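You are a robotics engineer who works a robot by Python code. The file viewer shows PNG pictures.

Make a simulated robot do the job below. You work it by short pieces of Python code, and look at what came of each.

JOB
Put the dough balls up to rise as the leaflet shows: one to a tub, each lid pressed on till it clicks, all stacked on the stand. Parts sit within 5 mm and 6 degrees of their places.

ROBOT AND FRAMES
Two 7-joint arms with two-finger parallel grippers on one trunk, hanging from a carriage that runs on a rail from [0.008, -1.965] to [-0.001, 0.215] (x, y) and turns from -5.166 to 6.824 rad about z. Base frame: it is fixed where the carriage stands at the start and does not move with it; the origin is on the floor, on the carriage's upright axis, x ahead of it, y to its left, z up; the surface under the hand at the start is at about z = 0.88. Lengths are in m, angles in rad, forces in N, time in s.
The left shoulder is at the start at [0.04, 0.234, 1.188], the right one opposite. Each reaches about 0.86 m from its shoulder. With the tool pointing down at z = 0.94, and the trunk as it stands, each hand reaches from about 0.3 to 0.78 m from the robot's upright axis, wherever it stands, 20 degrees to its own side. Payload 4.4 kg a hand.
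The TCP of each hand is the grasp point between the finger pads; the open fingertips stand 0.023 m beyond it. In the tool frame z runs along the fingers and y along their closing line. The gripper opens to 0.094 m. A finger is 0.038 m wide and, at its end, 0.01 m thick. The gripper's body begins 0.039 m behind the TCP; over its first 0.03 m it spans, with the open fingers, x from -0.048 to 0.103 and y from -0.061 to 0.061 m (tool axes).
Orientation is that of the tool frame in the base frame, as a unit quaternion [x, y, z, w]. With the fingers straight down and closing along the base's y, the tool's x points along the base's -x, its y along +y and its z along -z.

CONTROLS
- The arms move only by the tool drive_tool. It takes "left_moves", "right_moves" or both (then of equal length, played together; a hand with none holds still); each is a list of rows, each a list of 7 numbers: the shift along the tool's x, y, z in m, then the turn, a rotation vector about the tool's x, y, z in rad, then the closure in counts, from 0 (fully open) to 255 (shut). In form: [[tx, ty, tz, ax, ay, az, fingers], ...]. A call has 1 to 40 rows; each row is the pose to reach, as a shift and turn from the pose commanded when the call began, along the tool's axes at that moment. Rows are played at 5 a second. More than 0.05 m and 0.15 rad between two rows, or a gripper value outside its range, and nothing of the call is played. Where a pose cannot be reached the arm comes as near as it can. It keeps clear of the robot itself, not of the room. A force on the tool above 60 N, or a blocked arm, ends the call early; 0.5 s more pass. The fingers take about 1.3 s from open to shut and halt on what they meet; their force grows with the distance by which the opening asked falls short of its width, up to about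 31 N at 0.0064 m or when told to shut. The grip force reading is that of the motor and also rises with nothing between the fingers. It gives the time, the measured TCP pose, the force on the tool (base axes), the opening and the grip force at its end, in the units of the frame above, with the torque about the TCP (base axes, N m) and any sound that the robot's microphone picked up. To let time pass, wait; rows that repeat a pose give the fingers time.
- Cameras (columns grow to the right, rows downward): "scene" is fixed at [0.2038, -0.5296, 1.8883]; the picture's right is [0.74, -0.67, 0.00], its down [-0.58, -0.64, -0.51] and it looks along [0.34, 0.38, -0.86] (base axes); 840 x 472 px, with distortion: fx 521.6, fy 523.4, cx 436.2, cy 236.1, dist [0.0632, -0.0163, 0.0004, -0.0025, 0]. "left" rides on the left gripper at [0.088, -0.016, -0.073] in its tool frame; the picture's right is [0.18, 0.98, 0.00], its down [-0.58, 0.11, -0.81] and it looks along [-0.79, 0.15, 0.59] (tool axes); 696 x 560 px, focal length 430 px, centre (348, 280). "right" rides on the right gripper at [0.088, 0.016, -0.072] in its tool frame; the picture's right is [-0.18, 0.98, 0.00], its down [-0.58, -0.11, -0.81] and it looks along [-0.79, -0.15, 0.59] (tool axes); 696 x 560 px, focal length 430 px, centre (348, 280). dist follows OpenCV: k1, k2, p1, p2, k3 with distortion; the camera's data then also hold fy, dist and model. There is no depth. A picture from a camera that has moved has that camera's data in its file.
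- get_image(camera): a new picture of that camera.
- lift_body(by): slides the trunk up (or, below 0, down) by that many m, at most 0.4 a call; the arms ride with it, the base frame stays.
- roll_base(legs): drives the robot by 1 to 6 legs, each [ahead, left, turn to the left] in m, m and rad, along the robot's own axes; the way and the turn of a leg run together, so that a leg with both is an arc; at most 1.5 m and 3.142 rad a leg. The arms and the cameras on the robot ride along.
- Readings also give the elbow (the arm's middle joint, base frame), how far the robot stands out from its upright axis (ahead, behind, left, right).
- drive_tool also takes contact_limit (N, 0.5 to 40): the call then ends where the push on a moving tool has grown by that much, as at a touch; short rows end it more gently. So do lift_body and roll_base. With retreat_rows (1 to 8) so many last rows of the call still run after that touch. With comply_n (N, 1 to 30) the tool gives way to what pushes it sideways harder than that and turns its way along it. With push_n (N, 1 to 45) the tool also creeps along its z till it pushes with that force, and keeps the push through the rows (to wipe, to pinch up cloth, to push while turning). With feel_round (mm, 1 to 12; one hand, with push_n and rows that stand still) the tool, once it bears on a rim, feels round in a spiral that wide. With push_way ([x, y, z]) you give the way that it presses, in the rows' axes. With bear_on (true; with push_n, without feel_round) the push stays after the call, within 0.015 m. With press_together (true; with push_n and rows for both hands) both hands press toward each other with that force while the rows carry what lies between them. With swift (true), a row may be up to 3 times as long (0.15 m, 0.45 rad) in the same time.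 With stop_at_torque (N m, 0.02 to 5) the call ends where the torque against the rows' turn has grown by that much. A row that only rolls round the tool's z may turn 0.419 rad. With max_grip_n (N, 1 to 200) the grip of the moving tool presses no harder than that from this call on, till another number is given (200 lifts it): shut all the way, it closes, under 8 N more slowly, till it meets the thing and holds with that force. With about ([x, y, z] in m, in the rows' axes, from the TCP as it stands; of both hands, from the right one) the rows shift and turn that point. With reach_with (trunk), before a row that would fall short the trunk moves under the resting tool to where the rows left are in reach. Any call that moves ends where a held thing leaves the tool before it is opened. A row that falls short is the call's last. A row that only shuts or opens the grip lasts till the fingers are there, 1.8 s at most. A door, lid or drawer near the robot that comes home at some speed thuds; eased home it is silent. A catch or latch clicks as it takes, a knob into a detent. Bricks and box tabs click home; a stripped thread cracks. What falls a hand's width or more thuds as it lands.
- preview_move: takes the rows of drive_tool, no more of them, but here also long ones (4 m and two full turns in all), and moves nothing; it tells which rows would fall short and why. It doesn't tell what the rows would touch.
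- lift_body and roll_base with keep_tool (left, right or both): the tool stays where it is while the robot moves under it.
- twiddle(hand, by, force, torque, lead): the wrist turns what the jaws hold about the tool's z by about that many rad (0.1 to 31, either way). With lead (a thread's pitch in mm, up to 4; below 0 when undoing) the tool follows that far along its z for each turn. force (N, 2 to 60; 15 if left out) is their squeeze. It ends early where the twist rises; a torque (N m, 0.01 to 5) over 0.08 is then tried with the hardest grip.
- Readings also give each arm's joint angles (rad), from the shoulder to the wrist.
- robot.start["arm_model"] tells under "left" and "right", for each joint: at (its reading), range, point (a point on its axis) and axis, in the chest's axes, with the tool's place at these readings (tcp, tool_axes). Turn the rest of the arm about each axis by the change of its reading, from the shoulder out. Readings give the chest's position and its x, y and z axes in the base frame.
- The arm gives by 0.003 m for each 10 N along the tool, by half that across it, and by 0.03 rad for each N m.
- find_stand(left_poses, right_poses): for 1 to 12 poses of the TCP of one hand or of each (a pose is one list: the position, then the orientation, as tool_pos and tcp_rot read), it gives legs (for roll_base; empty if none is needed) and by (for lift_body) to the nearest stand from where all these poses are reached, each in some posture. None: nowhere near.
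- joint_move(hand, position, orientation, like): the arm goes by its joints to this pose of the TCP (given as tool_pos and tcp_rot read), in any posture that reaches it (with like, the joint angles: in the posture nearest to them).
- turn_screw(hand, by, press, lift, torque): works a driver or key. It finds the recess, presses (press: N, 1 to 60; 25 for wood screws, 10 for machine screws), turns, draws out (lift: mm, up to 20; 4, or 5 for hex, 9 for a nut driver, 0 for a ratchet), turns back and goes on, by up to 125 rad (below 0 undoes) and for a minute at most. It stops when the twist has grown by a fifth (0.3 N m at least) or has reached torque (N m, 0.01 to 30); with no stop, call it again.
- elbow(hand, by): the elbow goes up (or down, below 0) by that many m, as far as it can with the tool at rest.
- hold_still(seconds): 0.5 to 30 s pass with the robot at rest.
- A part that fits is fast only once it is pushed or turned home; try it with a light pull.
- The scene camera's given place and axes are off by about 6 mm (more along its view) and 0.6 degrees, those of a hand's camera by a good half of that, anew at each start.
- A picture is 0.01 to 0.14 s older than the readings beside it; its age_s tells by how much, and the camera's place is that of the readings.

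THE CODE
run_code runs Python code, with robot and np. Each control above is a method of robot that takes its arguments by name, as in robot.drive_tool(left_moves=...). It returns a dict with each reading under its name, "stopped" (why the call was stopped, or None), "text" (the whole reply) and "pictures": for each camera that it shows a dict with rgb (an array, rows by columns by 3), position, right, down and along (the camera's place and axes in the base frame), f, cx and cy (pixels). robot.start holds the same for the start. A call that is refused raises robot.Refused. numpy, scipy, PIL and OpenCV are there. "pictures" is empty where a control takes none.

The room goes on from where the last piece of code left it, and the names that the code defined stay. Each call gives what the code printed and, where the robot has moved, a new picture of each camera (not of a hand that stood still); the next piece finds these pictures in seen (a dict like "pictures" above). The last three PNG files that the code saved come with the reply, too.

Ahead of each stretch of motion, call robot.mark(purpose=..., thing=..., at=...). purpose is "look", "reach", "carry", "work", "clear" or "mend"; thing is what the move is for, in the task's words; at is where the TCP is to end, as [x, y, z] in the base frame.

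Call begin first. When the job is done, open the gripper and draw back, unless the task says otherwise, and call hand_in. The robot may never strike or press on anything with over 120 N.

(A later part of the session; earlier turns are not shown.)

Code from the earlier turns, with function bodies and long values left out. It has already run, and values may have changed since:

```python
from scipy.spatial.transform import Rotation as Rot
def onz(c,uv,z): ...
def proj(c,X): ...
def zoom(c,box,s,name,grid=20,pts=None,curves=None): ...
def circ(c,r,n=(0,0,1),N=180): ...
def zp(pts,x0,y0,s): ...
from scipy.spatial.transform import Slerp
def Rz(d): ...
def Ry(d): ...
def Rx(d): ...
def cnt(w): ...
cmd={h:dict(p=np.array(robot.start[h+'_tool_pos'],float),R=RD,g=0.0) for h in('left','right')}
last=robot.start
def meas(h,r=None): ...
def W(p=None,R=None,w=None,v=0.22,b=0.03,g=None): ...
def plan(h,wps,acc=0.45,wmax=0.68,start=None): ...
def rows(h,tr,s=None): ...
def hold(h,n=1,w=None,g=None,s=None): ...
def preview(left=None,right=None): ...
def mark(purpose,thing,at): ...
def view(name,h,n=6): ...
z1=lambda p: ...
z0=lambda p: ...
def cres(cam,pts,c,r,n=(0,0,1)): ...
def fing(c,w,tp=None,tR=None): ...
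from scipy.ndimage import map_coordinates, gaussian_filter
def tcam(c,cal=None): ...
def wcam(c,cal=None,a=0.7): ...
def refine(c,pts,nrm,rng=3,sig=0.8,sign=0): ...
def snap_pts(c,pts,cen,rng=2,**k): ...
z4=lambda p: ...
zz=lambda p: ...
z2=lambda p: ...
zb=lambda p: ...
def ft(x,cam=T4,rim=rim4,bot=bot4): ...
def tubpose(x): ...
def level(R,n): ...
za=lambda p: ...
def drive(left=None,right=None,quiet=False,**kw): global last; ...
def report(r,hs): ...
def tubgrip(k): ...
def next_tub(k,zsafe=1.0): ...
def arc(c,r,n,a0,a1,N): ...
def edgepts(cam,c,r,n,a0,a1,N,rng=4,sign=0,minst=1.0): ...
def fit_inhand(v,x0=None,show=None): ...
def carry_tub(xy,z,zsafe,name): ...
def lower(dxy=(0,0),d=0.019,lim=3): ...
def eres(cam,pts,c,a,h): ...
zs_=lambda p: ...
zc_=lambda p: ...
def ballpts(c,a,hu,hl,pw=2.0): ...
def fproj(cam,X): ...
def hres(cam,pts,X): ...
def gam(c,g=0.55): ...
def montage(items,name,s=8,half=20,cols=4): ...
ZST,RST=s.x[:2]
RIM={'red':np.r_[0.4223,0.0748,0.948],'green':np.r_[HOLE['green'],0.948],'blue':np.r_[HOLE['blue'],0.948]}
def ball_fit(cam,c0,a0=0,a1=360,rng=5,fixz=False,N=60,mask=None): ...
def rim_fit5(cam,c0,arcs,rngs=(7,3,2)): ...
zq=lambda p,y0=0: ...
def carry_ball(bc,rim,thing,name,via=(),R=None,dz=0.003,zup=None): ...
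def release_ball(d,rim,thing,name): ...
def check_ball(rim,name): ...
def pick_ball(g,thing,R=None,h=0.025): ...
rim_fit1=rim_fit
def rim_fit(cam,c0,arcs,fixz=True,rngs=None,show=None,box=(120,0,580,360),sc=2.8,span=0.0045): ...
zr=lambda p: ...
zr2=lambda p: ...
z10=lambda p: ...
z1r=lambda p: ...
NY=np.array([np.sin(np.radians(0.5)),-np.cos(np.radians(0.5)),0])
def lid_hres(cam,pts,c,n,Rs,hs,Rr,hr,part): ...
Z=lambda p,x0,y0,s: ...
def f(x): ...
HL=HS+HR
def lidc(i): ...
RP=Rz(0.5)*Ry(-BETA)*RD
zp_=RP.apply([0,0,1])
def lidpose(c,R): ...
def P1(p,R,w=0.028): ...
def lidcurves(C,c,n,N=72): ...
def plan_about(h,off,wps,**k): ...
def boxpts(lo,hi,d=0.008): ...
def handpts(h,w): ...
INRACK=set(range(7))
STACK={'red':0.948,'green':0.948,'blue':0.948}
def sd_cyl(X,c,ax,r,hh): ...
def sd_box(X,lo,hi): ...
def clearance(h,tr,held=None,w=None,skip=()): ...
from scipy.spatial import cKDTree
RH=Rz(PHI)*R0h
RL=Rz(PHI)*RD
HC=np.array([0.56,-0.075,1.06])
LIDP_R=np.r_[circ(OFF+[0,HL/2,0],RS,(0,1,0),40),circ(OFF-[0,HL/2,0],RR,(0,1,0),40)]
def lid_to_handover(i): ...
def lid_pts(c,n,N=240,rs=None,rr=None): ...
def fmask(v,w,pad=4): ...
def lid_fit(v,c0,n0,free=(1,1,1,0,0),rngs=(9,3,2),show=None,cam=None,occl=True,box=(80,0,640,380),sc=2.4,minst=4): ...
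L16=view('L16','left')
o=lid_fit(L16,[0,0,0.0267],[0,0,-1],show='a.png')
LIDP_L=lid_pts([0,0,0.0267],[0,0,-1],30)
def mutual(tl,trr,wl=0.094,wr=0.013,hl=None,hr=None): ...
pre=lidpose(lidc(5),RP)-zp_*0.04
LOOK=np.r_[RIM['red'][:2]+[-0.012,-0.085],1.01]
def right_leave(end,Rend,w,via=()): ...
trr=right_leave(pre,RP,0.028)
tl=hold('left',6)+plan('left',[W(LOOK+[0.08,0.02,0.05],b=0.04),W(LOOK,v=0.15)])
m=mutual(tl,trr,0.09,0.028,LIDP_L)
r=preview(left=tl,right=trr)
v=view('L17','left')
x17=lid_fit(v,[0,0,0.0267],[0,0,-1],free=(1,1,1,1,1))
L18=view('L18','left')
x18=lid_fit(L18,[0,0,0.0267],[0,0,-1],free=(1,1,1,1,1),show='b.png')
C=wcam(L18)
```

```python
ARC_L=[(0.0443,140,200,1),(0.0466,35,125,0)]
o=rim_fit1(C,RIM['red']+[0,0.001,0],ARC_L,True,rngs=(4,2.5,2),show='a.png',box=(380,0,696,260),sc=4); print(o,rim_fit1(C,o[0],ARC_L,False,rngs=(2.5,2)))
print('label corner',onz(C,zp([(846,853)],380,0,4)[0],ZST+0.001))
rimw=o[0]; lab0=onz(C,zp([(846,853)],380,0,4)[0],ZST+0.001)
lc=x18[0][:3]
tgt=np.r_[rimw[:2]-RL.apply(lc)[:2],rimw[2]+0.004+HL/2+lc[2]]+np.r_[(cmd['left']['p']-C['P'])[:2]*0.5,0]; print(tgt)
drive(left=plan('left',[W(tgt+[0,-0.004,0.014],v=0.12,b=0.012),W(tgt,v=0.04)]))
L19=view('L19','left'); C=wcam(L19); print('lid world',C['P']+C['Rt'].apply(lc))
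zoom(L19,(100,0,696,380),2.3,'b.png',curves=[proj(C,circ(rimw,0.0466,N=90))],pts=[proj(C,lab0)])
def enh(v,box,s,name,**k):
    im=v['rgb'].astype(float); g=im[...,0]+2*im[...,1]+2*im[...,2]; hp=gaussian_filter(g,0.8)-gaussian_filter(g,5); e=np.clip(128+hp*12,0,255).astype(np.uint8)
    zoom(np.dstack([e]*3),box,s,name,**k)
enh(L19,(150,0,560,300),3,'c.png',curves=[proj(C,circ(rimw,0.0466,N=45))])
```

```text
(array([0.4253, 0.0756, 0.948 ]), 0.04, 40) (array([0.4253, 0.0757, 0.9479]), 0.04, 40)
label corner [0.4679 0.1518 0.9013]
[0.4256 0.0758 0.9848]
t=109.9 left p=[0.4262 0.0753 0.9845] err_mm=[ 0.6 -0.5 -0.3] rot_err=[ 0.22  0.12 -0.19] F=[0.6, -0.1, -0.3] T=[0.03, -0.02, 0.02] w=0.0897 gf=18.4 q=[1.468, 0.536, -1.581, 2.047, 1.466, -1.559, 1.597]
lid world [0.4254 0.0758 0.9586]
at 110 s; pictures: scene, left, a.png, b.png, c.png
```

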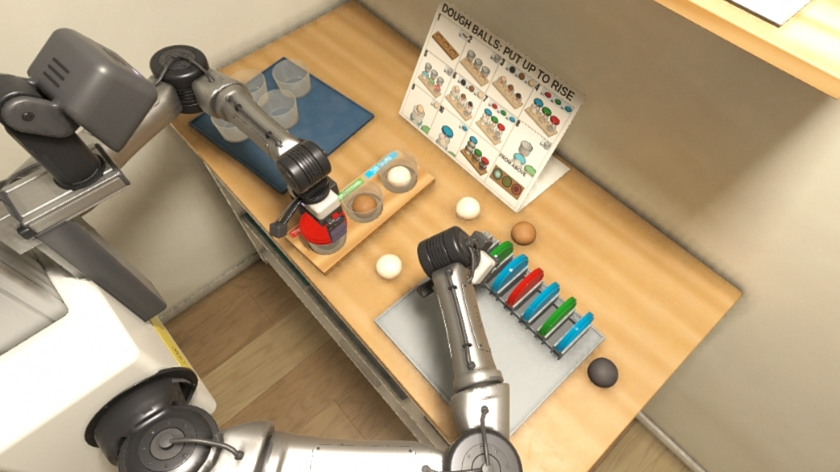

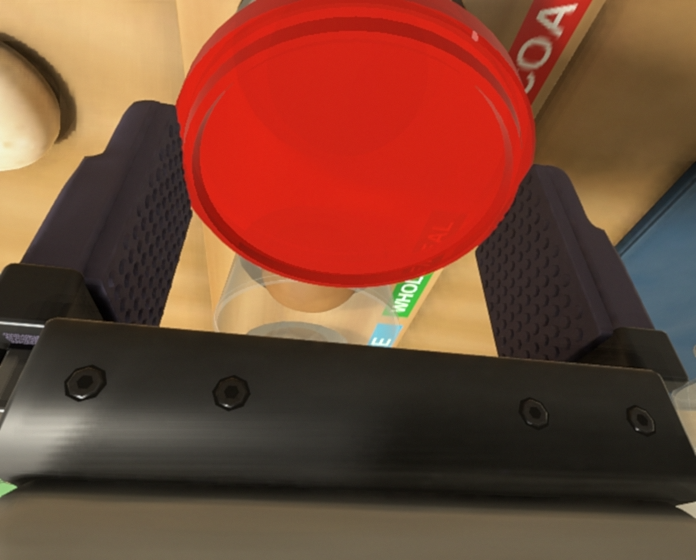

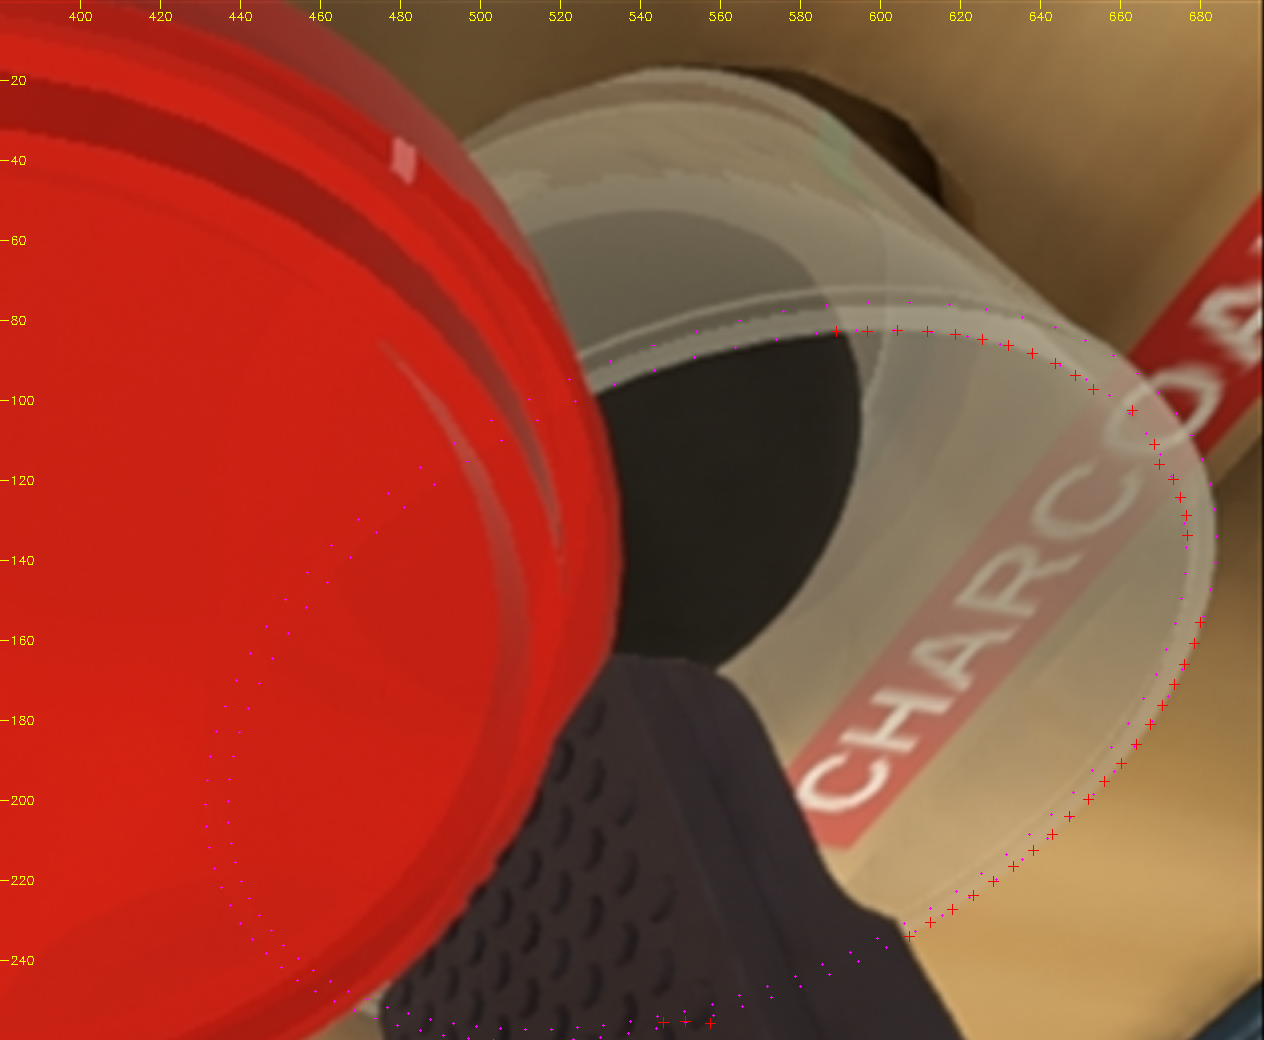

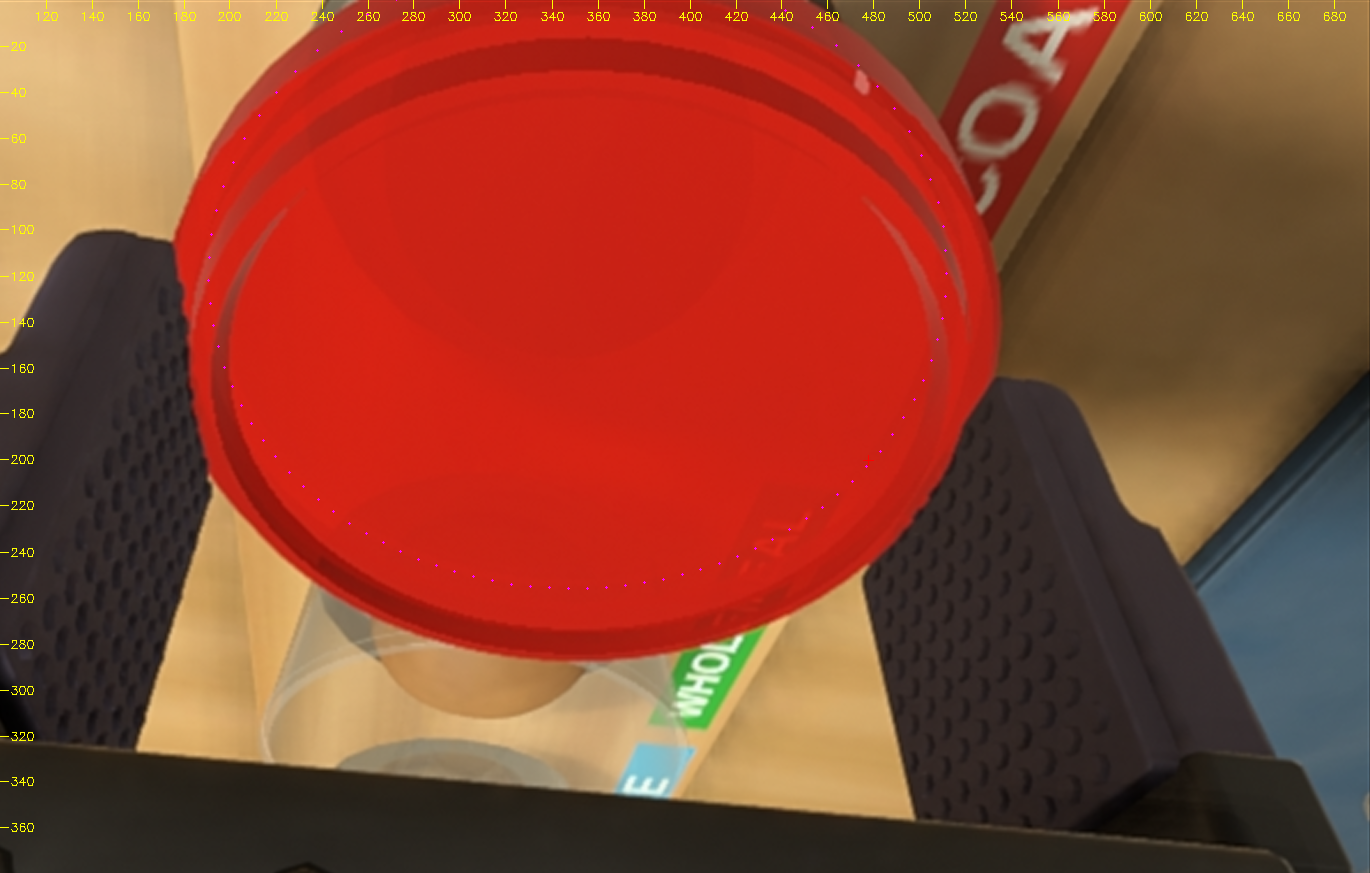

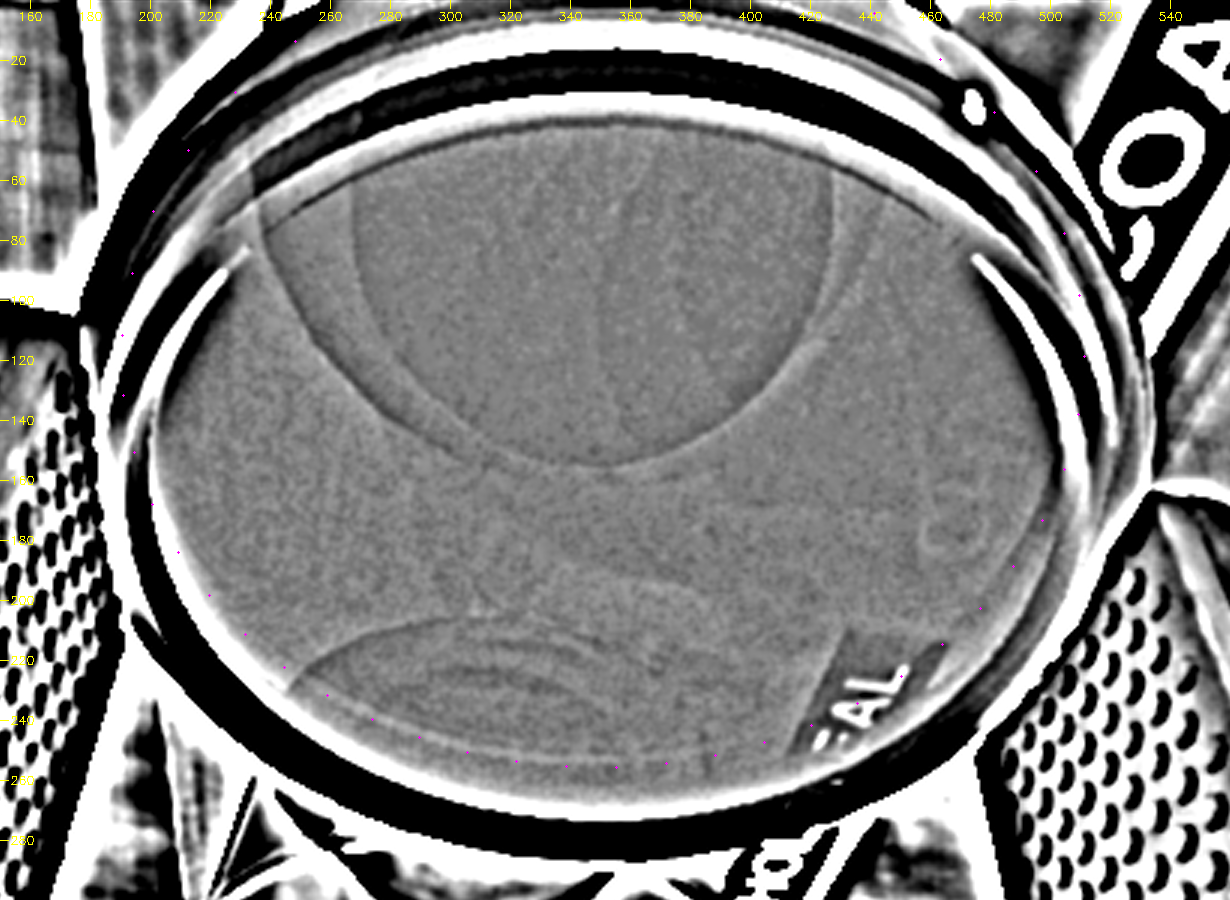

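```python
p=cmd['left']['p'].copy()
mark('work','red lid',np.r_[p[:2],0.9735])
r=drive(left=plan('left',[W(p-[0,0,0.014],v=0.008)]),contact_limit=4)
L20=view('L20','left'); x20=lid_fit(L20,lc,[0,0,-1],free=(1,1,1,1,1)); print(x20)
C=wcam(L20,a=.5); print('lid bottom z',(C['P']+C['Rt'].apply(x20[0][:3]))[2]-HL/2)
enh(L20,(150,0,560,300),3,'c.png',curves=[proj(C,circ(rimw,0.0466,N=45))])
```

```text
t=112.1 left p=[0.424  0.0747 0.9756] err_mm=[-1.6 -1.1  0. ] rot_err=[ 0.33  0.24 -0.19] F=[-0.8, -0.1, -0.4] T=[0.01, -0.02, 0.02] w=0.0897 gf=18.5 q=[1.452, 0.534, -1.588, 2.044, 1.449, -1.55, 1.595]
   >> heard: snap / stopped in row 8 (left hand): the force on the tool changed by as much as was asked; the commanded pose now lies on the row's line, as far along as the tool got
(array([ 0.0003, -0.    ,  0.0262, -0.009 ,  0.0037]), 0.03, 72)
lid bottom z 0.9427359857258572
at 112 s; pictures: scene, left, c.png
```

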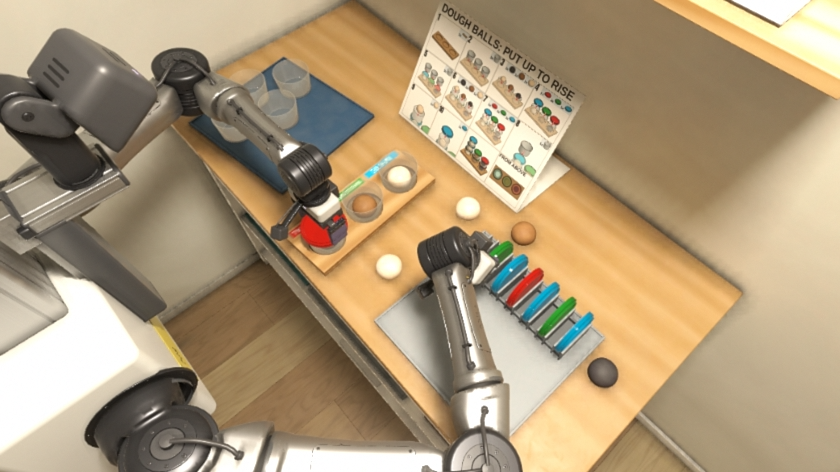

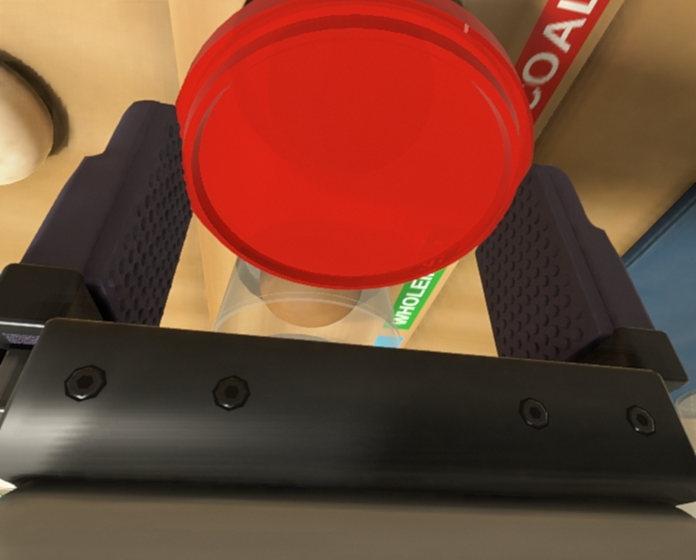

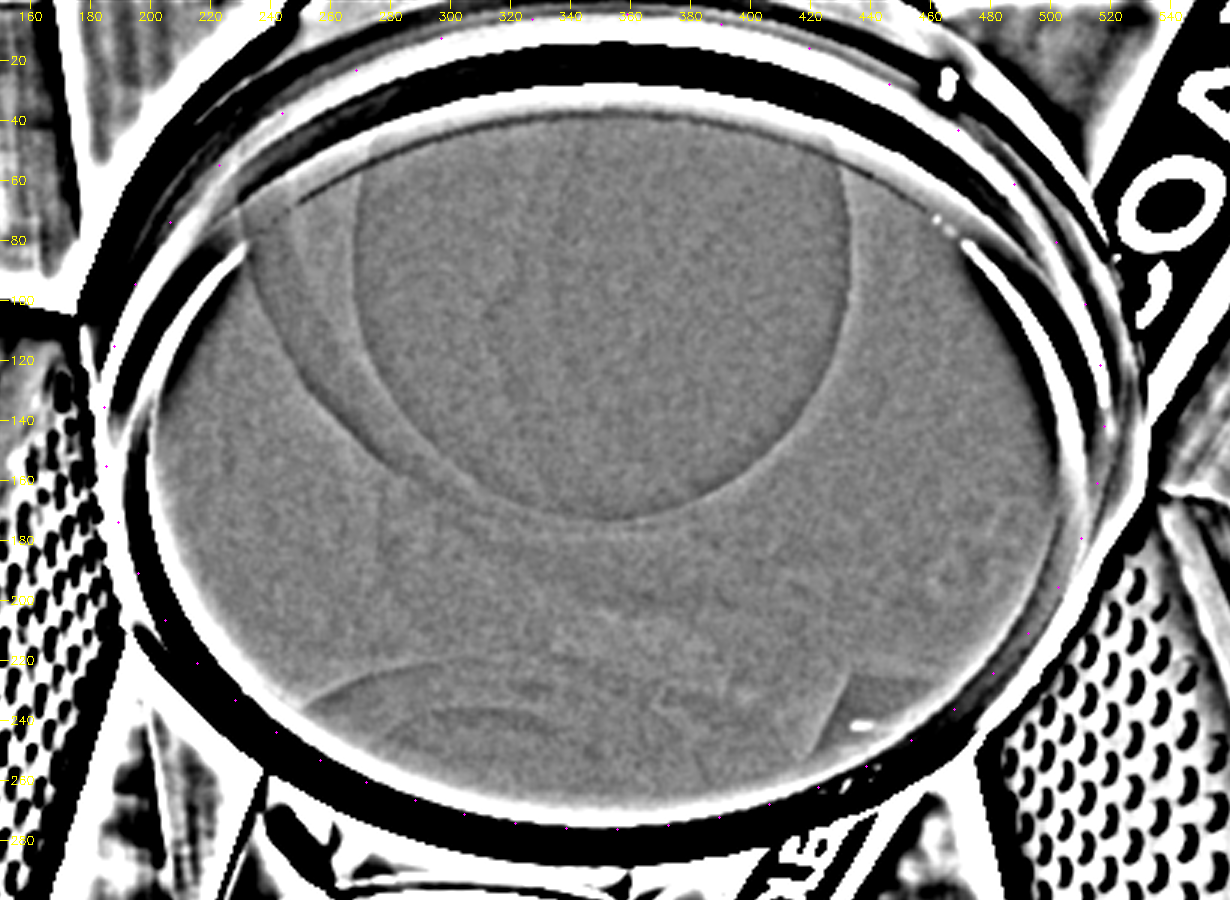

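```python
p=cmd['left']['p'].copy()
r=drive(left=hold('left',4),push_n=18)
print([l for l in r['text'].split('\n') if 'left_mean' in l])
L21=view('L21','left'); print(lid_fit(L21,lc,[0,0,-1],free=(1,1,1,1,1)))
enh(L21,(150,0,560,300),3,'b.png')
```

```text
t=113.1 left p=[0.4245 0.0753 0.975 ] err_mm=[-1.1 -0.5 -0.6] rot_err=[ 0.1   0.23 -0.19] F=[-7.8, 1.0, 18.2] T=[0.04, 0.14, 0.06] w=0.0899 gf=18.0 q=[1.449, 0.534, -1.588, 2.042, 1.447, -1.55, 1.595]
['left_mean force: [-6.09, 0.98, 15.33]']
(array([ 0.0005,  0.0001,  0.0258, -0.0038,  0.0024]), 0.02, 71)
at 113 s; pictures: scene, b.png
```

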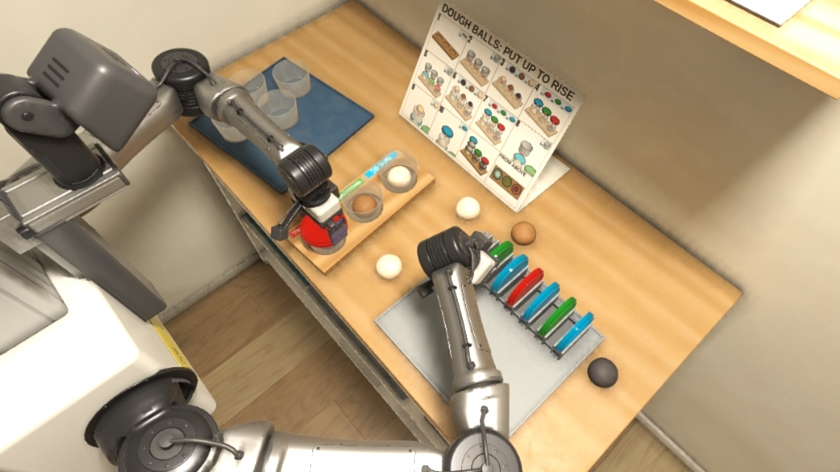

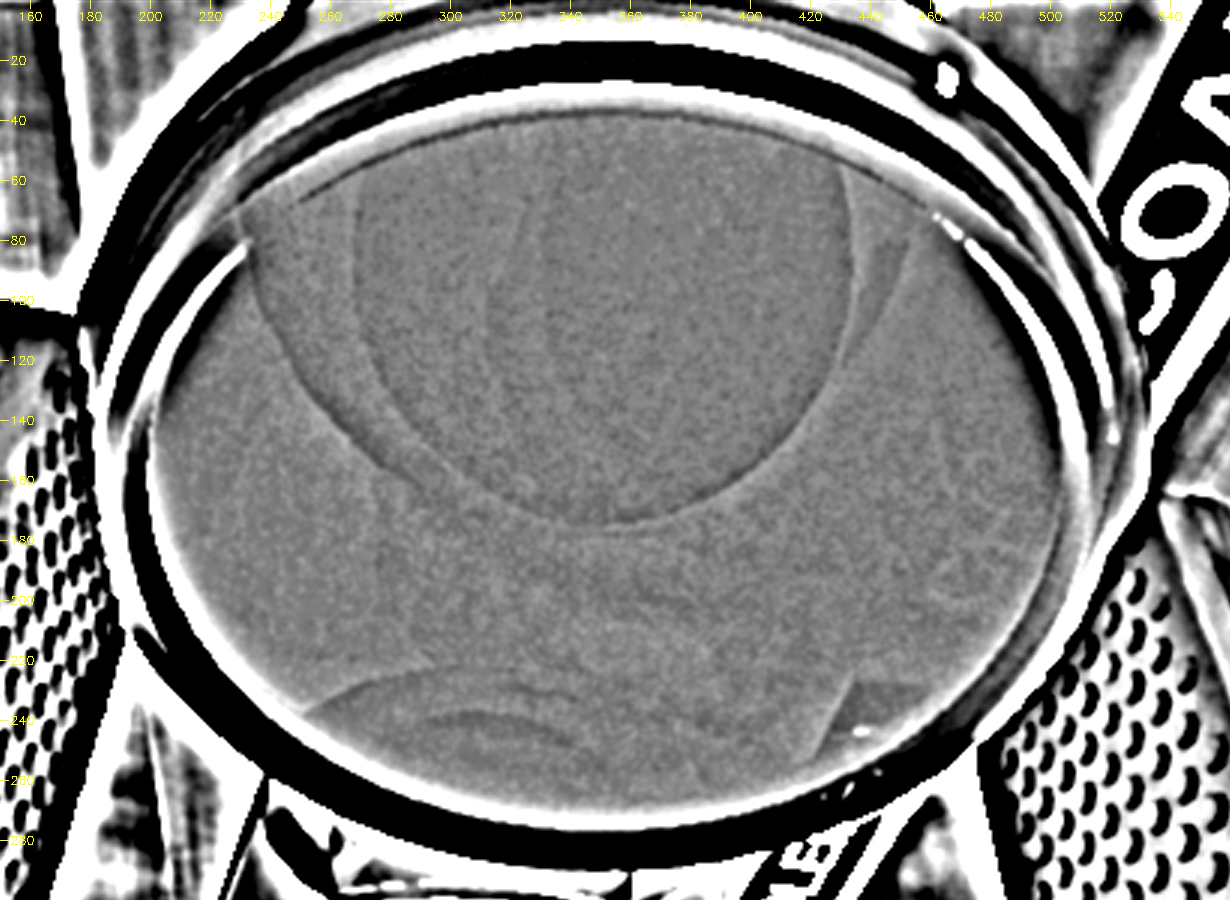

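```python
last=robot.hold_still(seconds=0.5); report(last,['left']); print([l for l in last['text'].split('\n') if 'left_mean' in l])
```

```text
t=113.6 left p=[0.4245 0.0753 0.975 ] err_mm=[-1.1 -0.5 -0.6] rot_err=[ 0.1   0.23 -0.19] F=[-6.2, 1.9, 18.2] T=[-0.02, 0.17, 0.07] w=0.0899 gf=18.5 q=[1.449, 0.534, -1.588, 2.042, 1.447, -1.55, 1.595]
['left_mean force: [-7.7, 1.06, 17.92]']
at 114 s; pictures: scene
```

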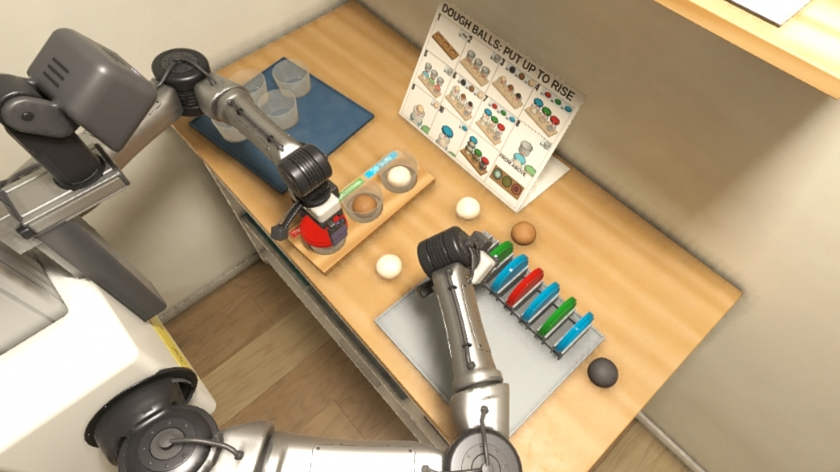

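```python
c=cmd['left']; q=dict(p=c['p']+[0,0,0.0045],R=c['R'],g=c['g'])
r=drive(left=[dict(q,p=c['p']+[0,0,0.002]),q,q,q]); print([l for l in r['text'].split('\n') if 'left_mean' in l])
L22=view('L22','left'); print(lid_fit(L22,lc,[0,0,-1],free=(1,1,1,1,1)))
enh(L22,(150,0,560,300),3,'b.png')
```

```text
t=114.5 left p=[0.4246 0.0752 0.9752] err_mm=[-1.  -0.6 -4.9] rot_err=[ 0.1   0.23 -0.19] F=[-4.2, -0.1, 5.6] T=[-0.02, 0.14, 0.05] w=0.0899 gf=18.8 q=[1.449, 0.534, -1.587, 2.042, 1.447, -1.55, 1.593]
['left_mean force: [-3.96, 0.59, 5.81]']
(array([ 0.0005,  0.    ,  0.0258, -0.0036,  0.0023]), 0.03, 71)
at 115 s; pictures: scene, b.png
```

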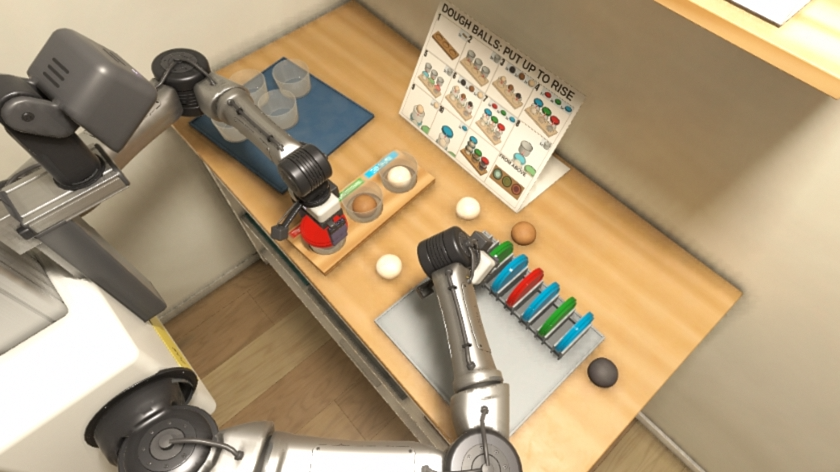

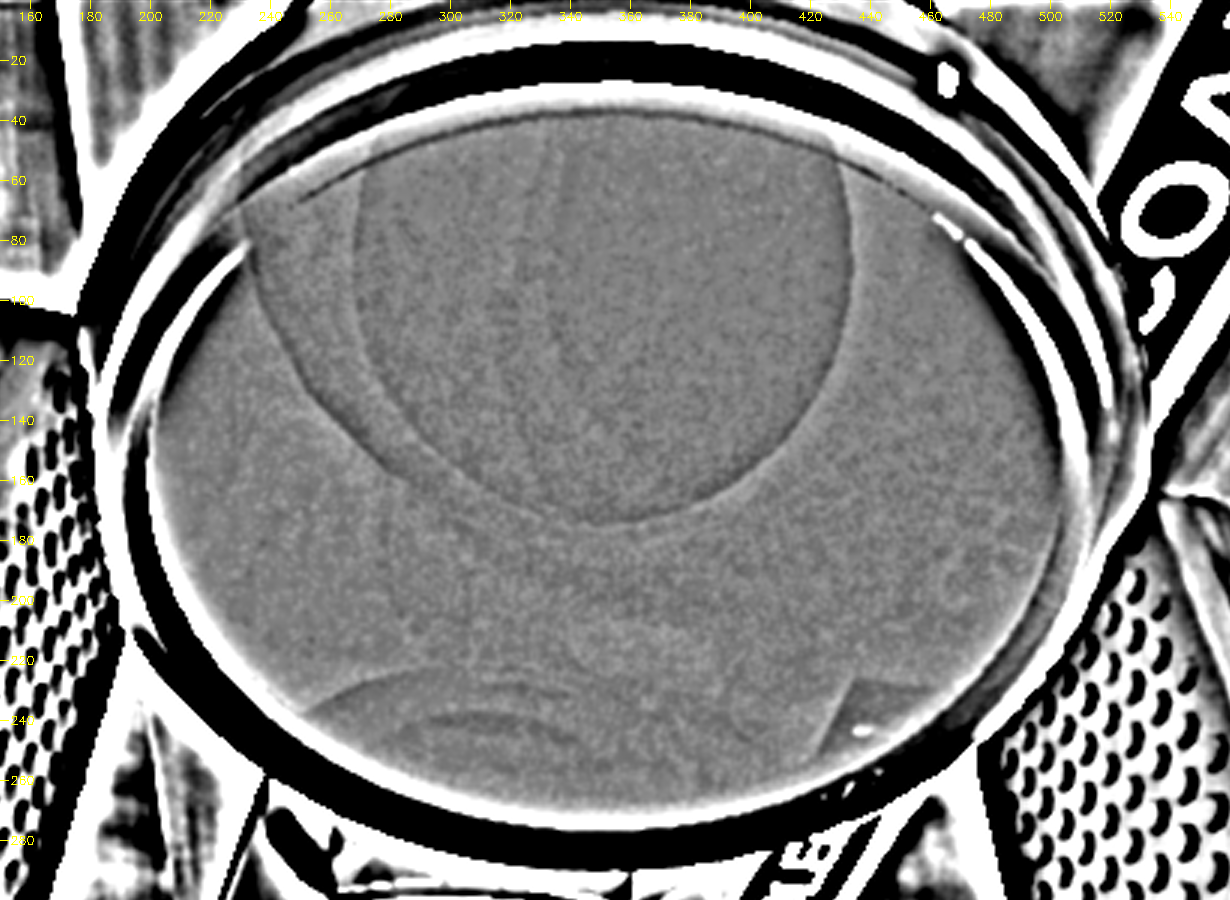

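```python
cmd['left']['p'][2]=0.9731
c=cmd['left']; q=dict(p=np.r_[c['p'][:2]+[-0.0024,0.0001],0.9795],R=c['R'],g=c['g'])
r=drive(left=[dict(q,p=np.r_[c['p'][:2],0.9765]),q,q,q]); print([l for l in r['text'].split('\n') if 'left_mean' in l])
L23=view('L23','left'); print(lid_fit(L23,lc,[0,0,-1],free=(1,1,1,1,1)))
enh(L23,(150,0,560,300),3,'b.png')
```

```text
t=115.4 left p=[0.4241 0.0752 0.9794] err_mm=[ 0.9 -0.7 -0.1] rot_err=[ 0.1   0.23 -0.07] F=[-0.4, -1.3, 0.5] T=[-0.01, 0.01, 0.02] w=0.0899 gf=18.5 q=[1.456, 0.536, -1.583, 2.053, 1.45, -1.557, 1.602]
['left_mean force: [-0.29, 0.28, 0.24]']
(array([ 0.0005,  0.0001,  0.0257, -0.0041,  0.0023]), 0.04, 71)
at 115 s; pictures: scene, left, b.png
```

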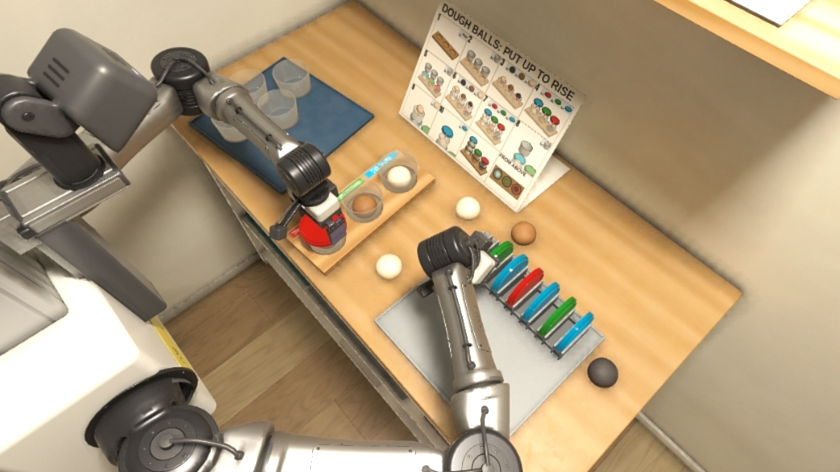

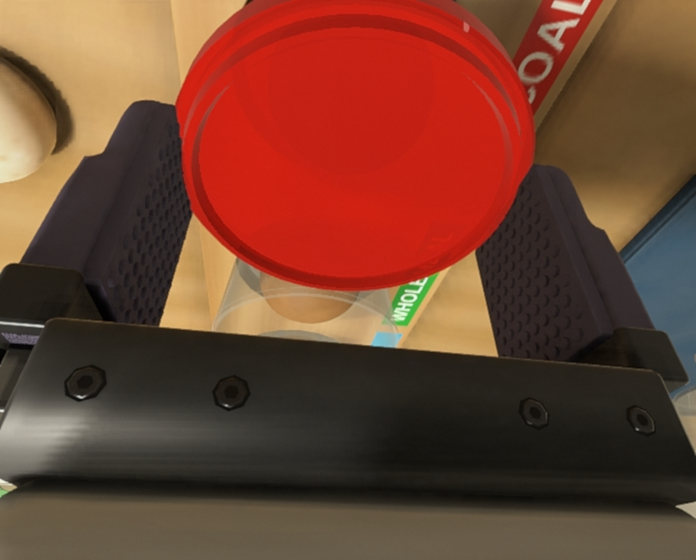

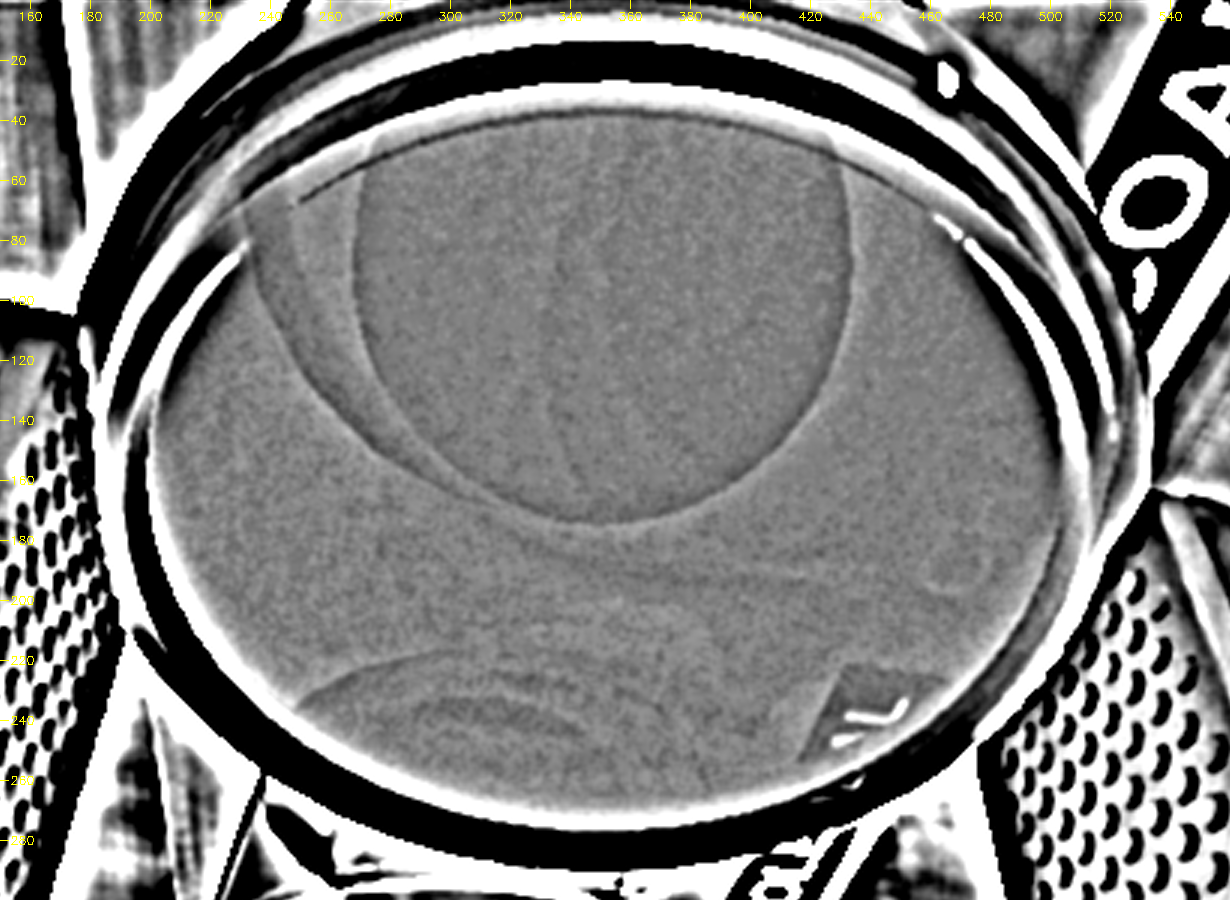

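```python
c=cmd['left']; q=dict(p=np.r_[c['p'][:2]+[-0.0008,0.0003],0.9748],R=c['R'],g=c['g'])
r=drive(left=[dict(q,p=np.r_[q['p'][:2],0.977]),q])
L24=view('L24','left'); C=wcam(L24,a=.5); print('lid',C['P']+C['Rt'].apply([0.0005,0.0001,0.0257]))
mark('clear','red lid',q['p']+[0,0,0.03])
drive(left=hold('left',1,g=0),max_grip_n=200)
R21=view('R21','right'); C=wcam(R21)
zoom(R21,(200,0,460,260),4,'a.png',curves=lidcurves(C,lidc(5),NY))
```

```text
t=116.1 left p=[0.4232 0.0764 0.9754] err_mm=[0.8 0.2 0.6] rot_err=[-0.01  0.23 -0.07] F=[0.5, 0.0, -0.1] T=[-0.02, -0.02, 0.01] w=0.0899 gf=18.6 q=[1.449, 0.538, -1.587, 2.054, 1.443, -1.552, 1.602]
lid [0.4222 0.0763 0.9494]
t=116.7 left p=[0.4233 0.0765 0.9752] err_mm=[0.9 0.3 0.4] rot_err=[-0.01  0.23 -0.07] F=[0.0, 0.3, 2.8] T=[-0.02, 0.02, 0.0] w=0.0934 gf=0.1 q=[1.447, 0.539, -1.587, 2.054, 1.442, -1.552, 1.602]
at 117 s; pictures: scene, left, a.png
```

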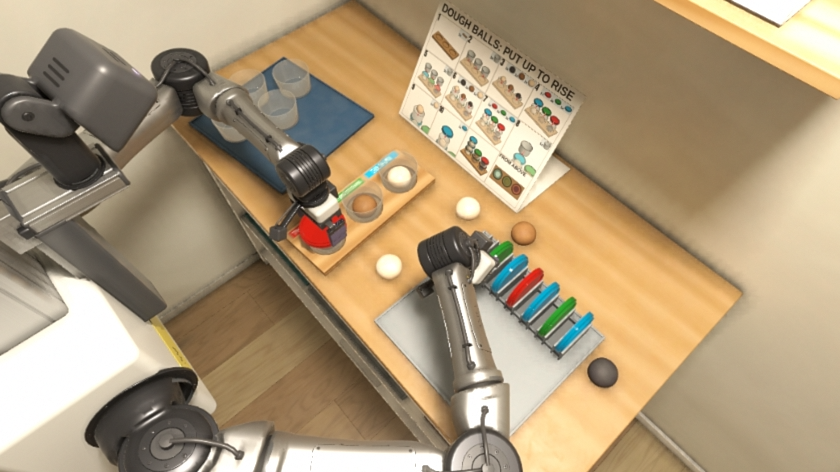

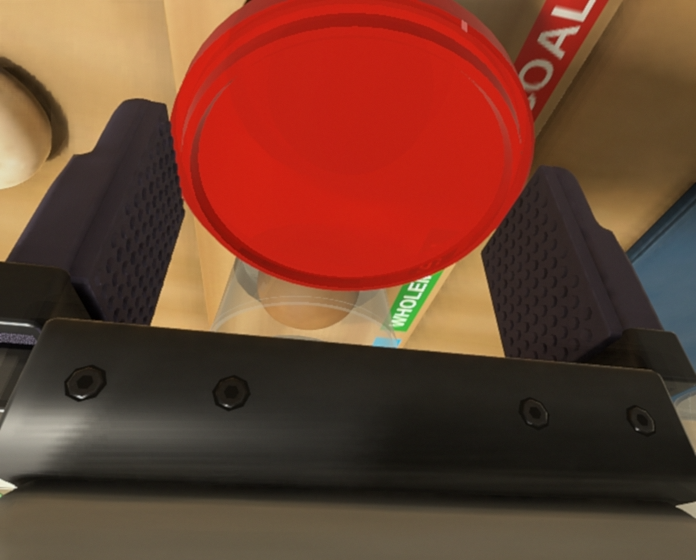

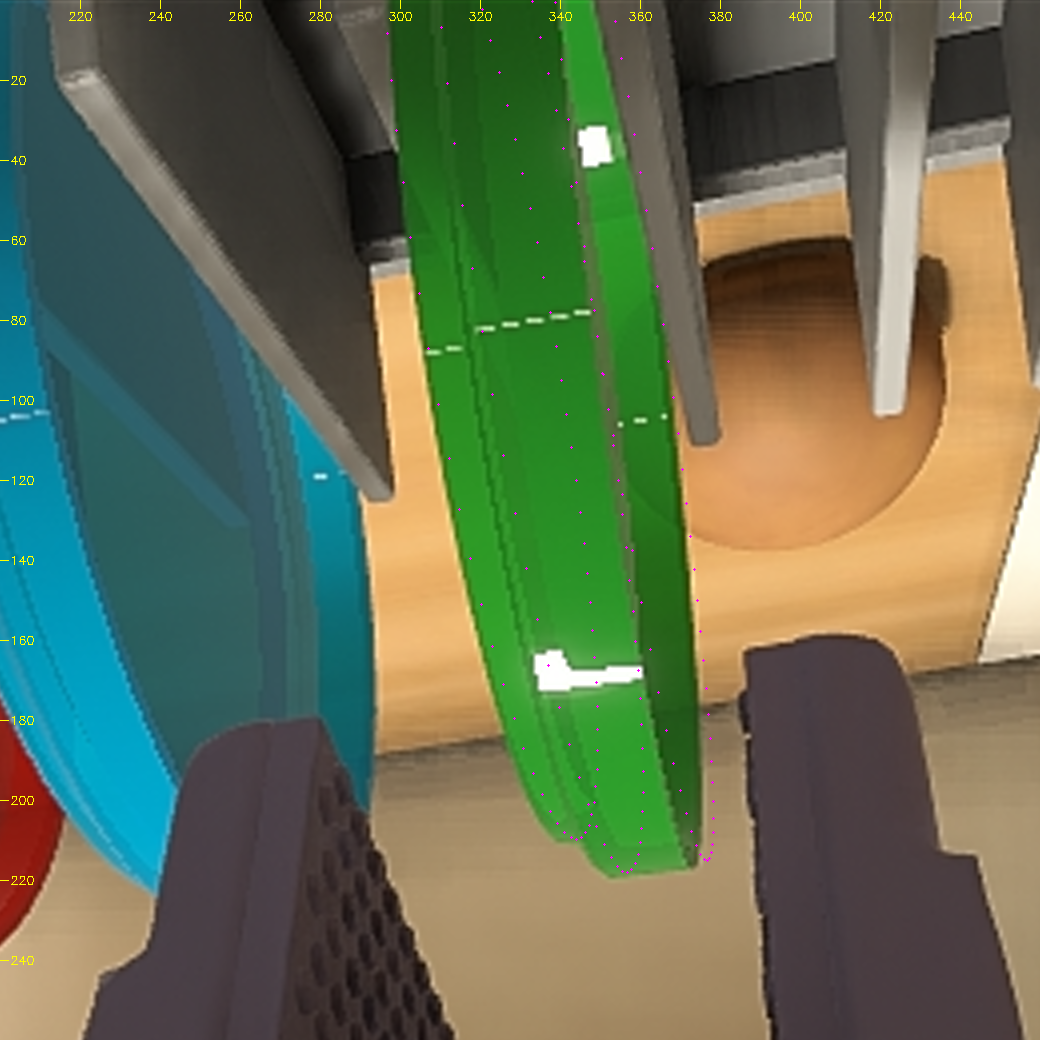

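```python
STACK['red']=0.956; LIDZ={'red':np.array([0.4222,0.0763,0.9494])}
def pinch_lid(i,thing,dy=-0.0005,lift_left=0.04):
    g=lidpose(lidc(i),RP)+[0,dy,0]; mark('reach',thing,g)
    tl=plan('left',[W(cmd['left']['p']+[0,0,lift_left],v=0.07)]) if lift_left else None
    drive(right=plan('right',[W(g,v=0.06)]),left=tl,quiet=True)
    drive(right=hold('right',1,g=255),max_grip_n=20)
    assert 0.011<last['right_gripper_width']<0.015
    INRACK.discard(i)
HL_OFF=np.array([-0.0008,0.0015,0.036])
def to_handover(i,thing,name,zvia=0.085):
    trr=lid_to_handover(i); print(clearance('right',trr,LIDP_R,0.013,skip=('rack','table')))
    tl0=plan('left',[W(HC+[-0.015,0.10,zvia],RL,g=0,b=0.04),W(HC+[0,0.012,0.075],b=0.018),W(HC+HL_OFF,v=0.07)])
    for lag in range(3,12):
        tl=hold('left',max(0,len(trr)+lag-len(tl0)))+tl0; m=mutual(tl,trr,hr=LIDP_R); N=len(trr)
        if min(m[:N+1])>0.022: break
    print(lag,m,clearance('left',tl)); pr=robot.preview_move(left_moves=rows('left',tl),right_moves=rows('right',trr+[trr[-1]]*(len(tl)-len(trr))))
    assert 'every row is in reach' in pr['text'],pr['text']
    assert min(m[:N+1])>0.015
    mark('carry',thing,lidpose(HC,RH))
    drive(left=tl,right=trr)
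    v=view(name,'left'); o=lid_fit(v,[0,0,0.036],[0,0,-1],show='a.png'); print(o,lid_fit(v,o[0][:3],[0,0,-1],free=(1,1,1,1,1),rngs=(3,2))); return o
pinch_lid(5,'green lid')
o=to_handover(5,'green lid','L25')
```

```text
t=119.3 right p=[ 0.6124 -0.2251  0.979 ] err_mm=[0.8 1.  0.2] rot_err=[0.08 0.09 0.01] F=[-0.2, -0.8, 0.3] T=[0.03, 0.04, -0.02] w=0.0132 gf=19.8 q=[1.285, 0.798, -1.4, 1.803, 0.843, -1.253, 1.063]
{'lid4': (0.016, 1)}
3 [0.196, 0.197, 0.197, 0.196, 0.191, 0.179, 0.16, 0.132, 0.109, 0.09, 0.074, 0.062, 0.056, 0.04, 0.031, 0.033, 0.039, 0.037, 0.036, 0.032, 0.027, 0.015, 0.006] {}
t=124.4 left p=[ 0.5584 -0.0748  1.0953] err_mm=[-0.8 -1.3 -0.7] rot_err=[-0.01  0.23 -0.07] F=[-0.8, -0.6, 0.8] T=[0.01, 0.02, 0.02] w=0.094 gf=0.0 q=[1.637, 0.033, -1.471, 1.232, 1.6, -1.691, 1.288]
t=124.4 right p=[ 0.509  -0.0793  1.0602] err_mm=[-0.2  0.1  0.2] rot_err=[-0.06  0.05 -0.13] F=[0.4, 0.6, -0.3] T=[0.02, 0.0, 0.03] w=0.0131 gf=20.4 q=[1.651, 0.483, -2.103, 2.243, -0.204, -1.698, 0.433]
(array([-0.0007,  0.0004,  0.0373,  0.    ,  0.    ]), 0.49, 96) (array([-0.001 ,  0.0003,  0.0368, -0.026 ,  0.0018]), 0.07, 95)
at 124 s; pictures: scene, right, left, a.png
```

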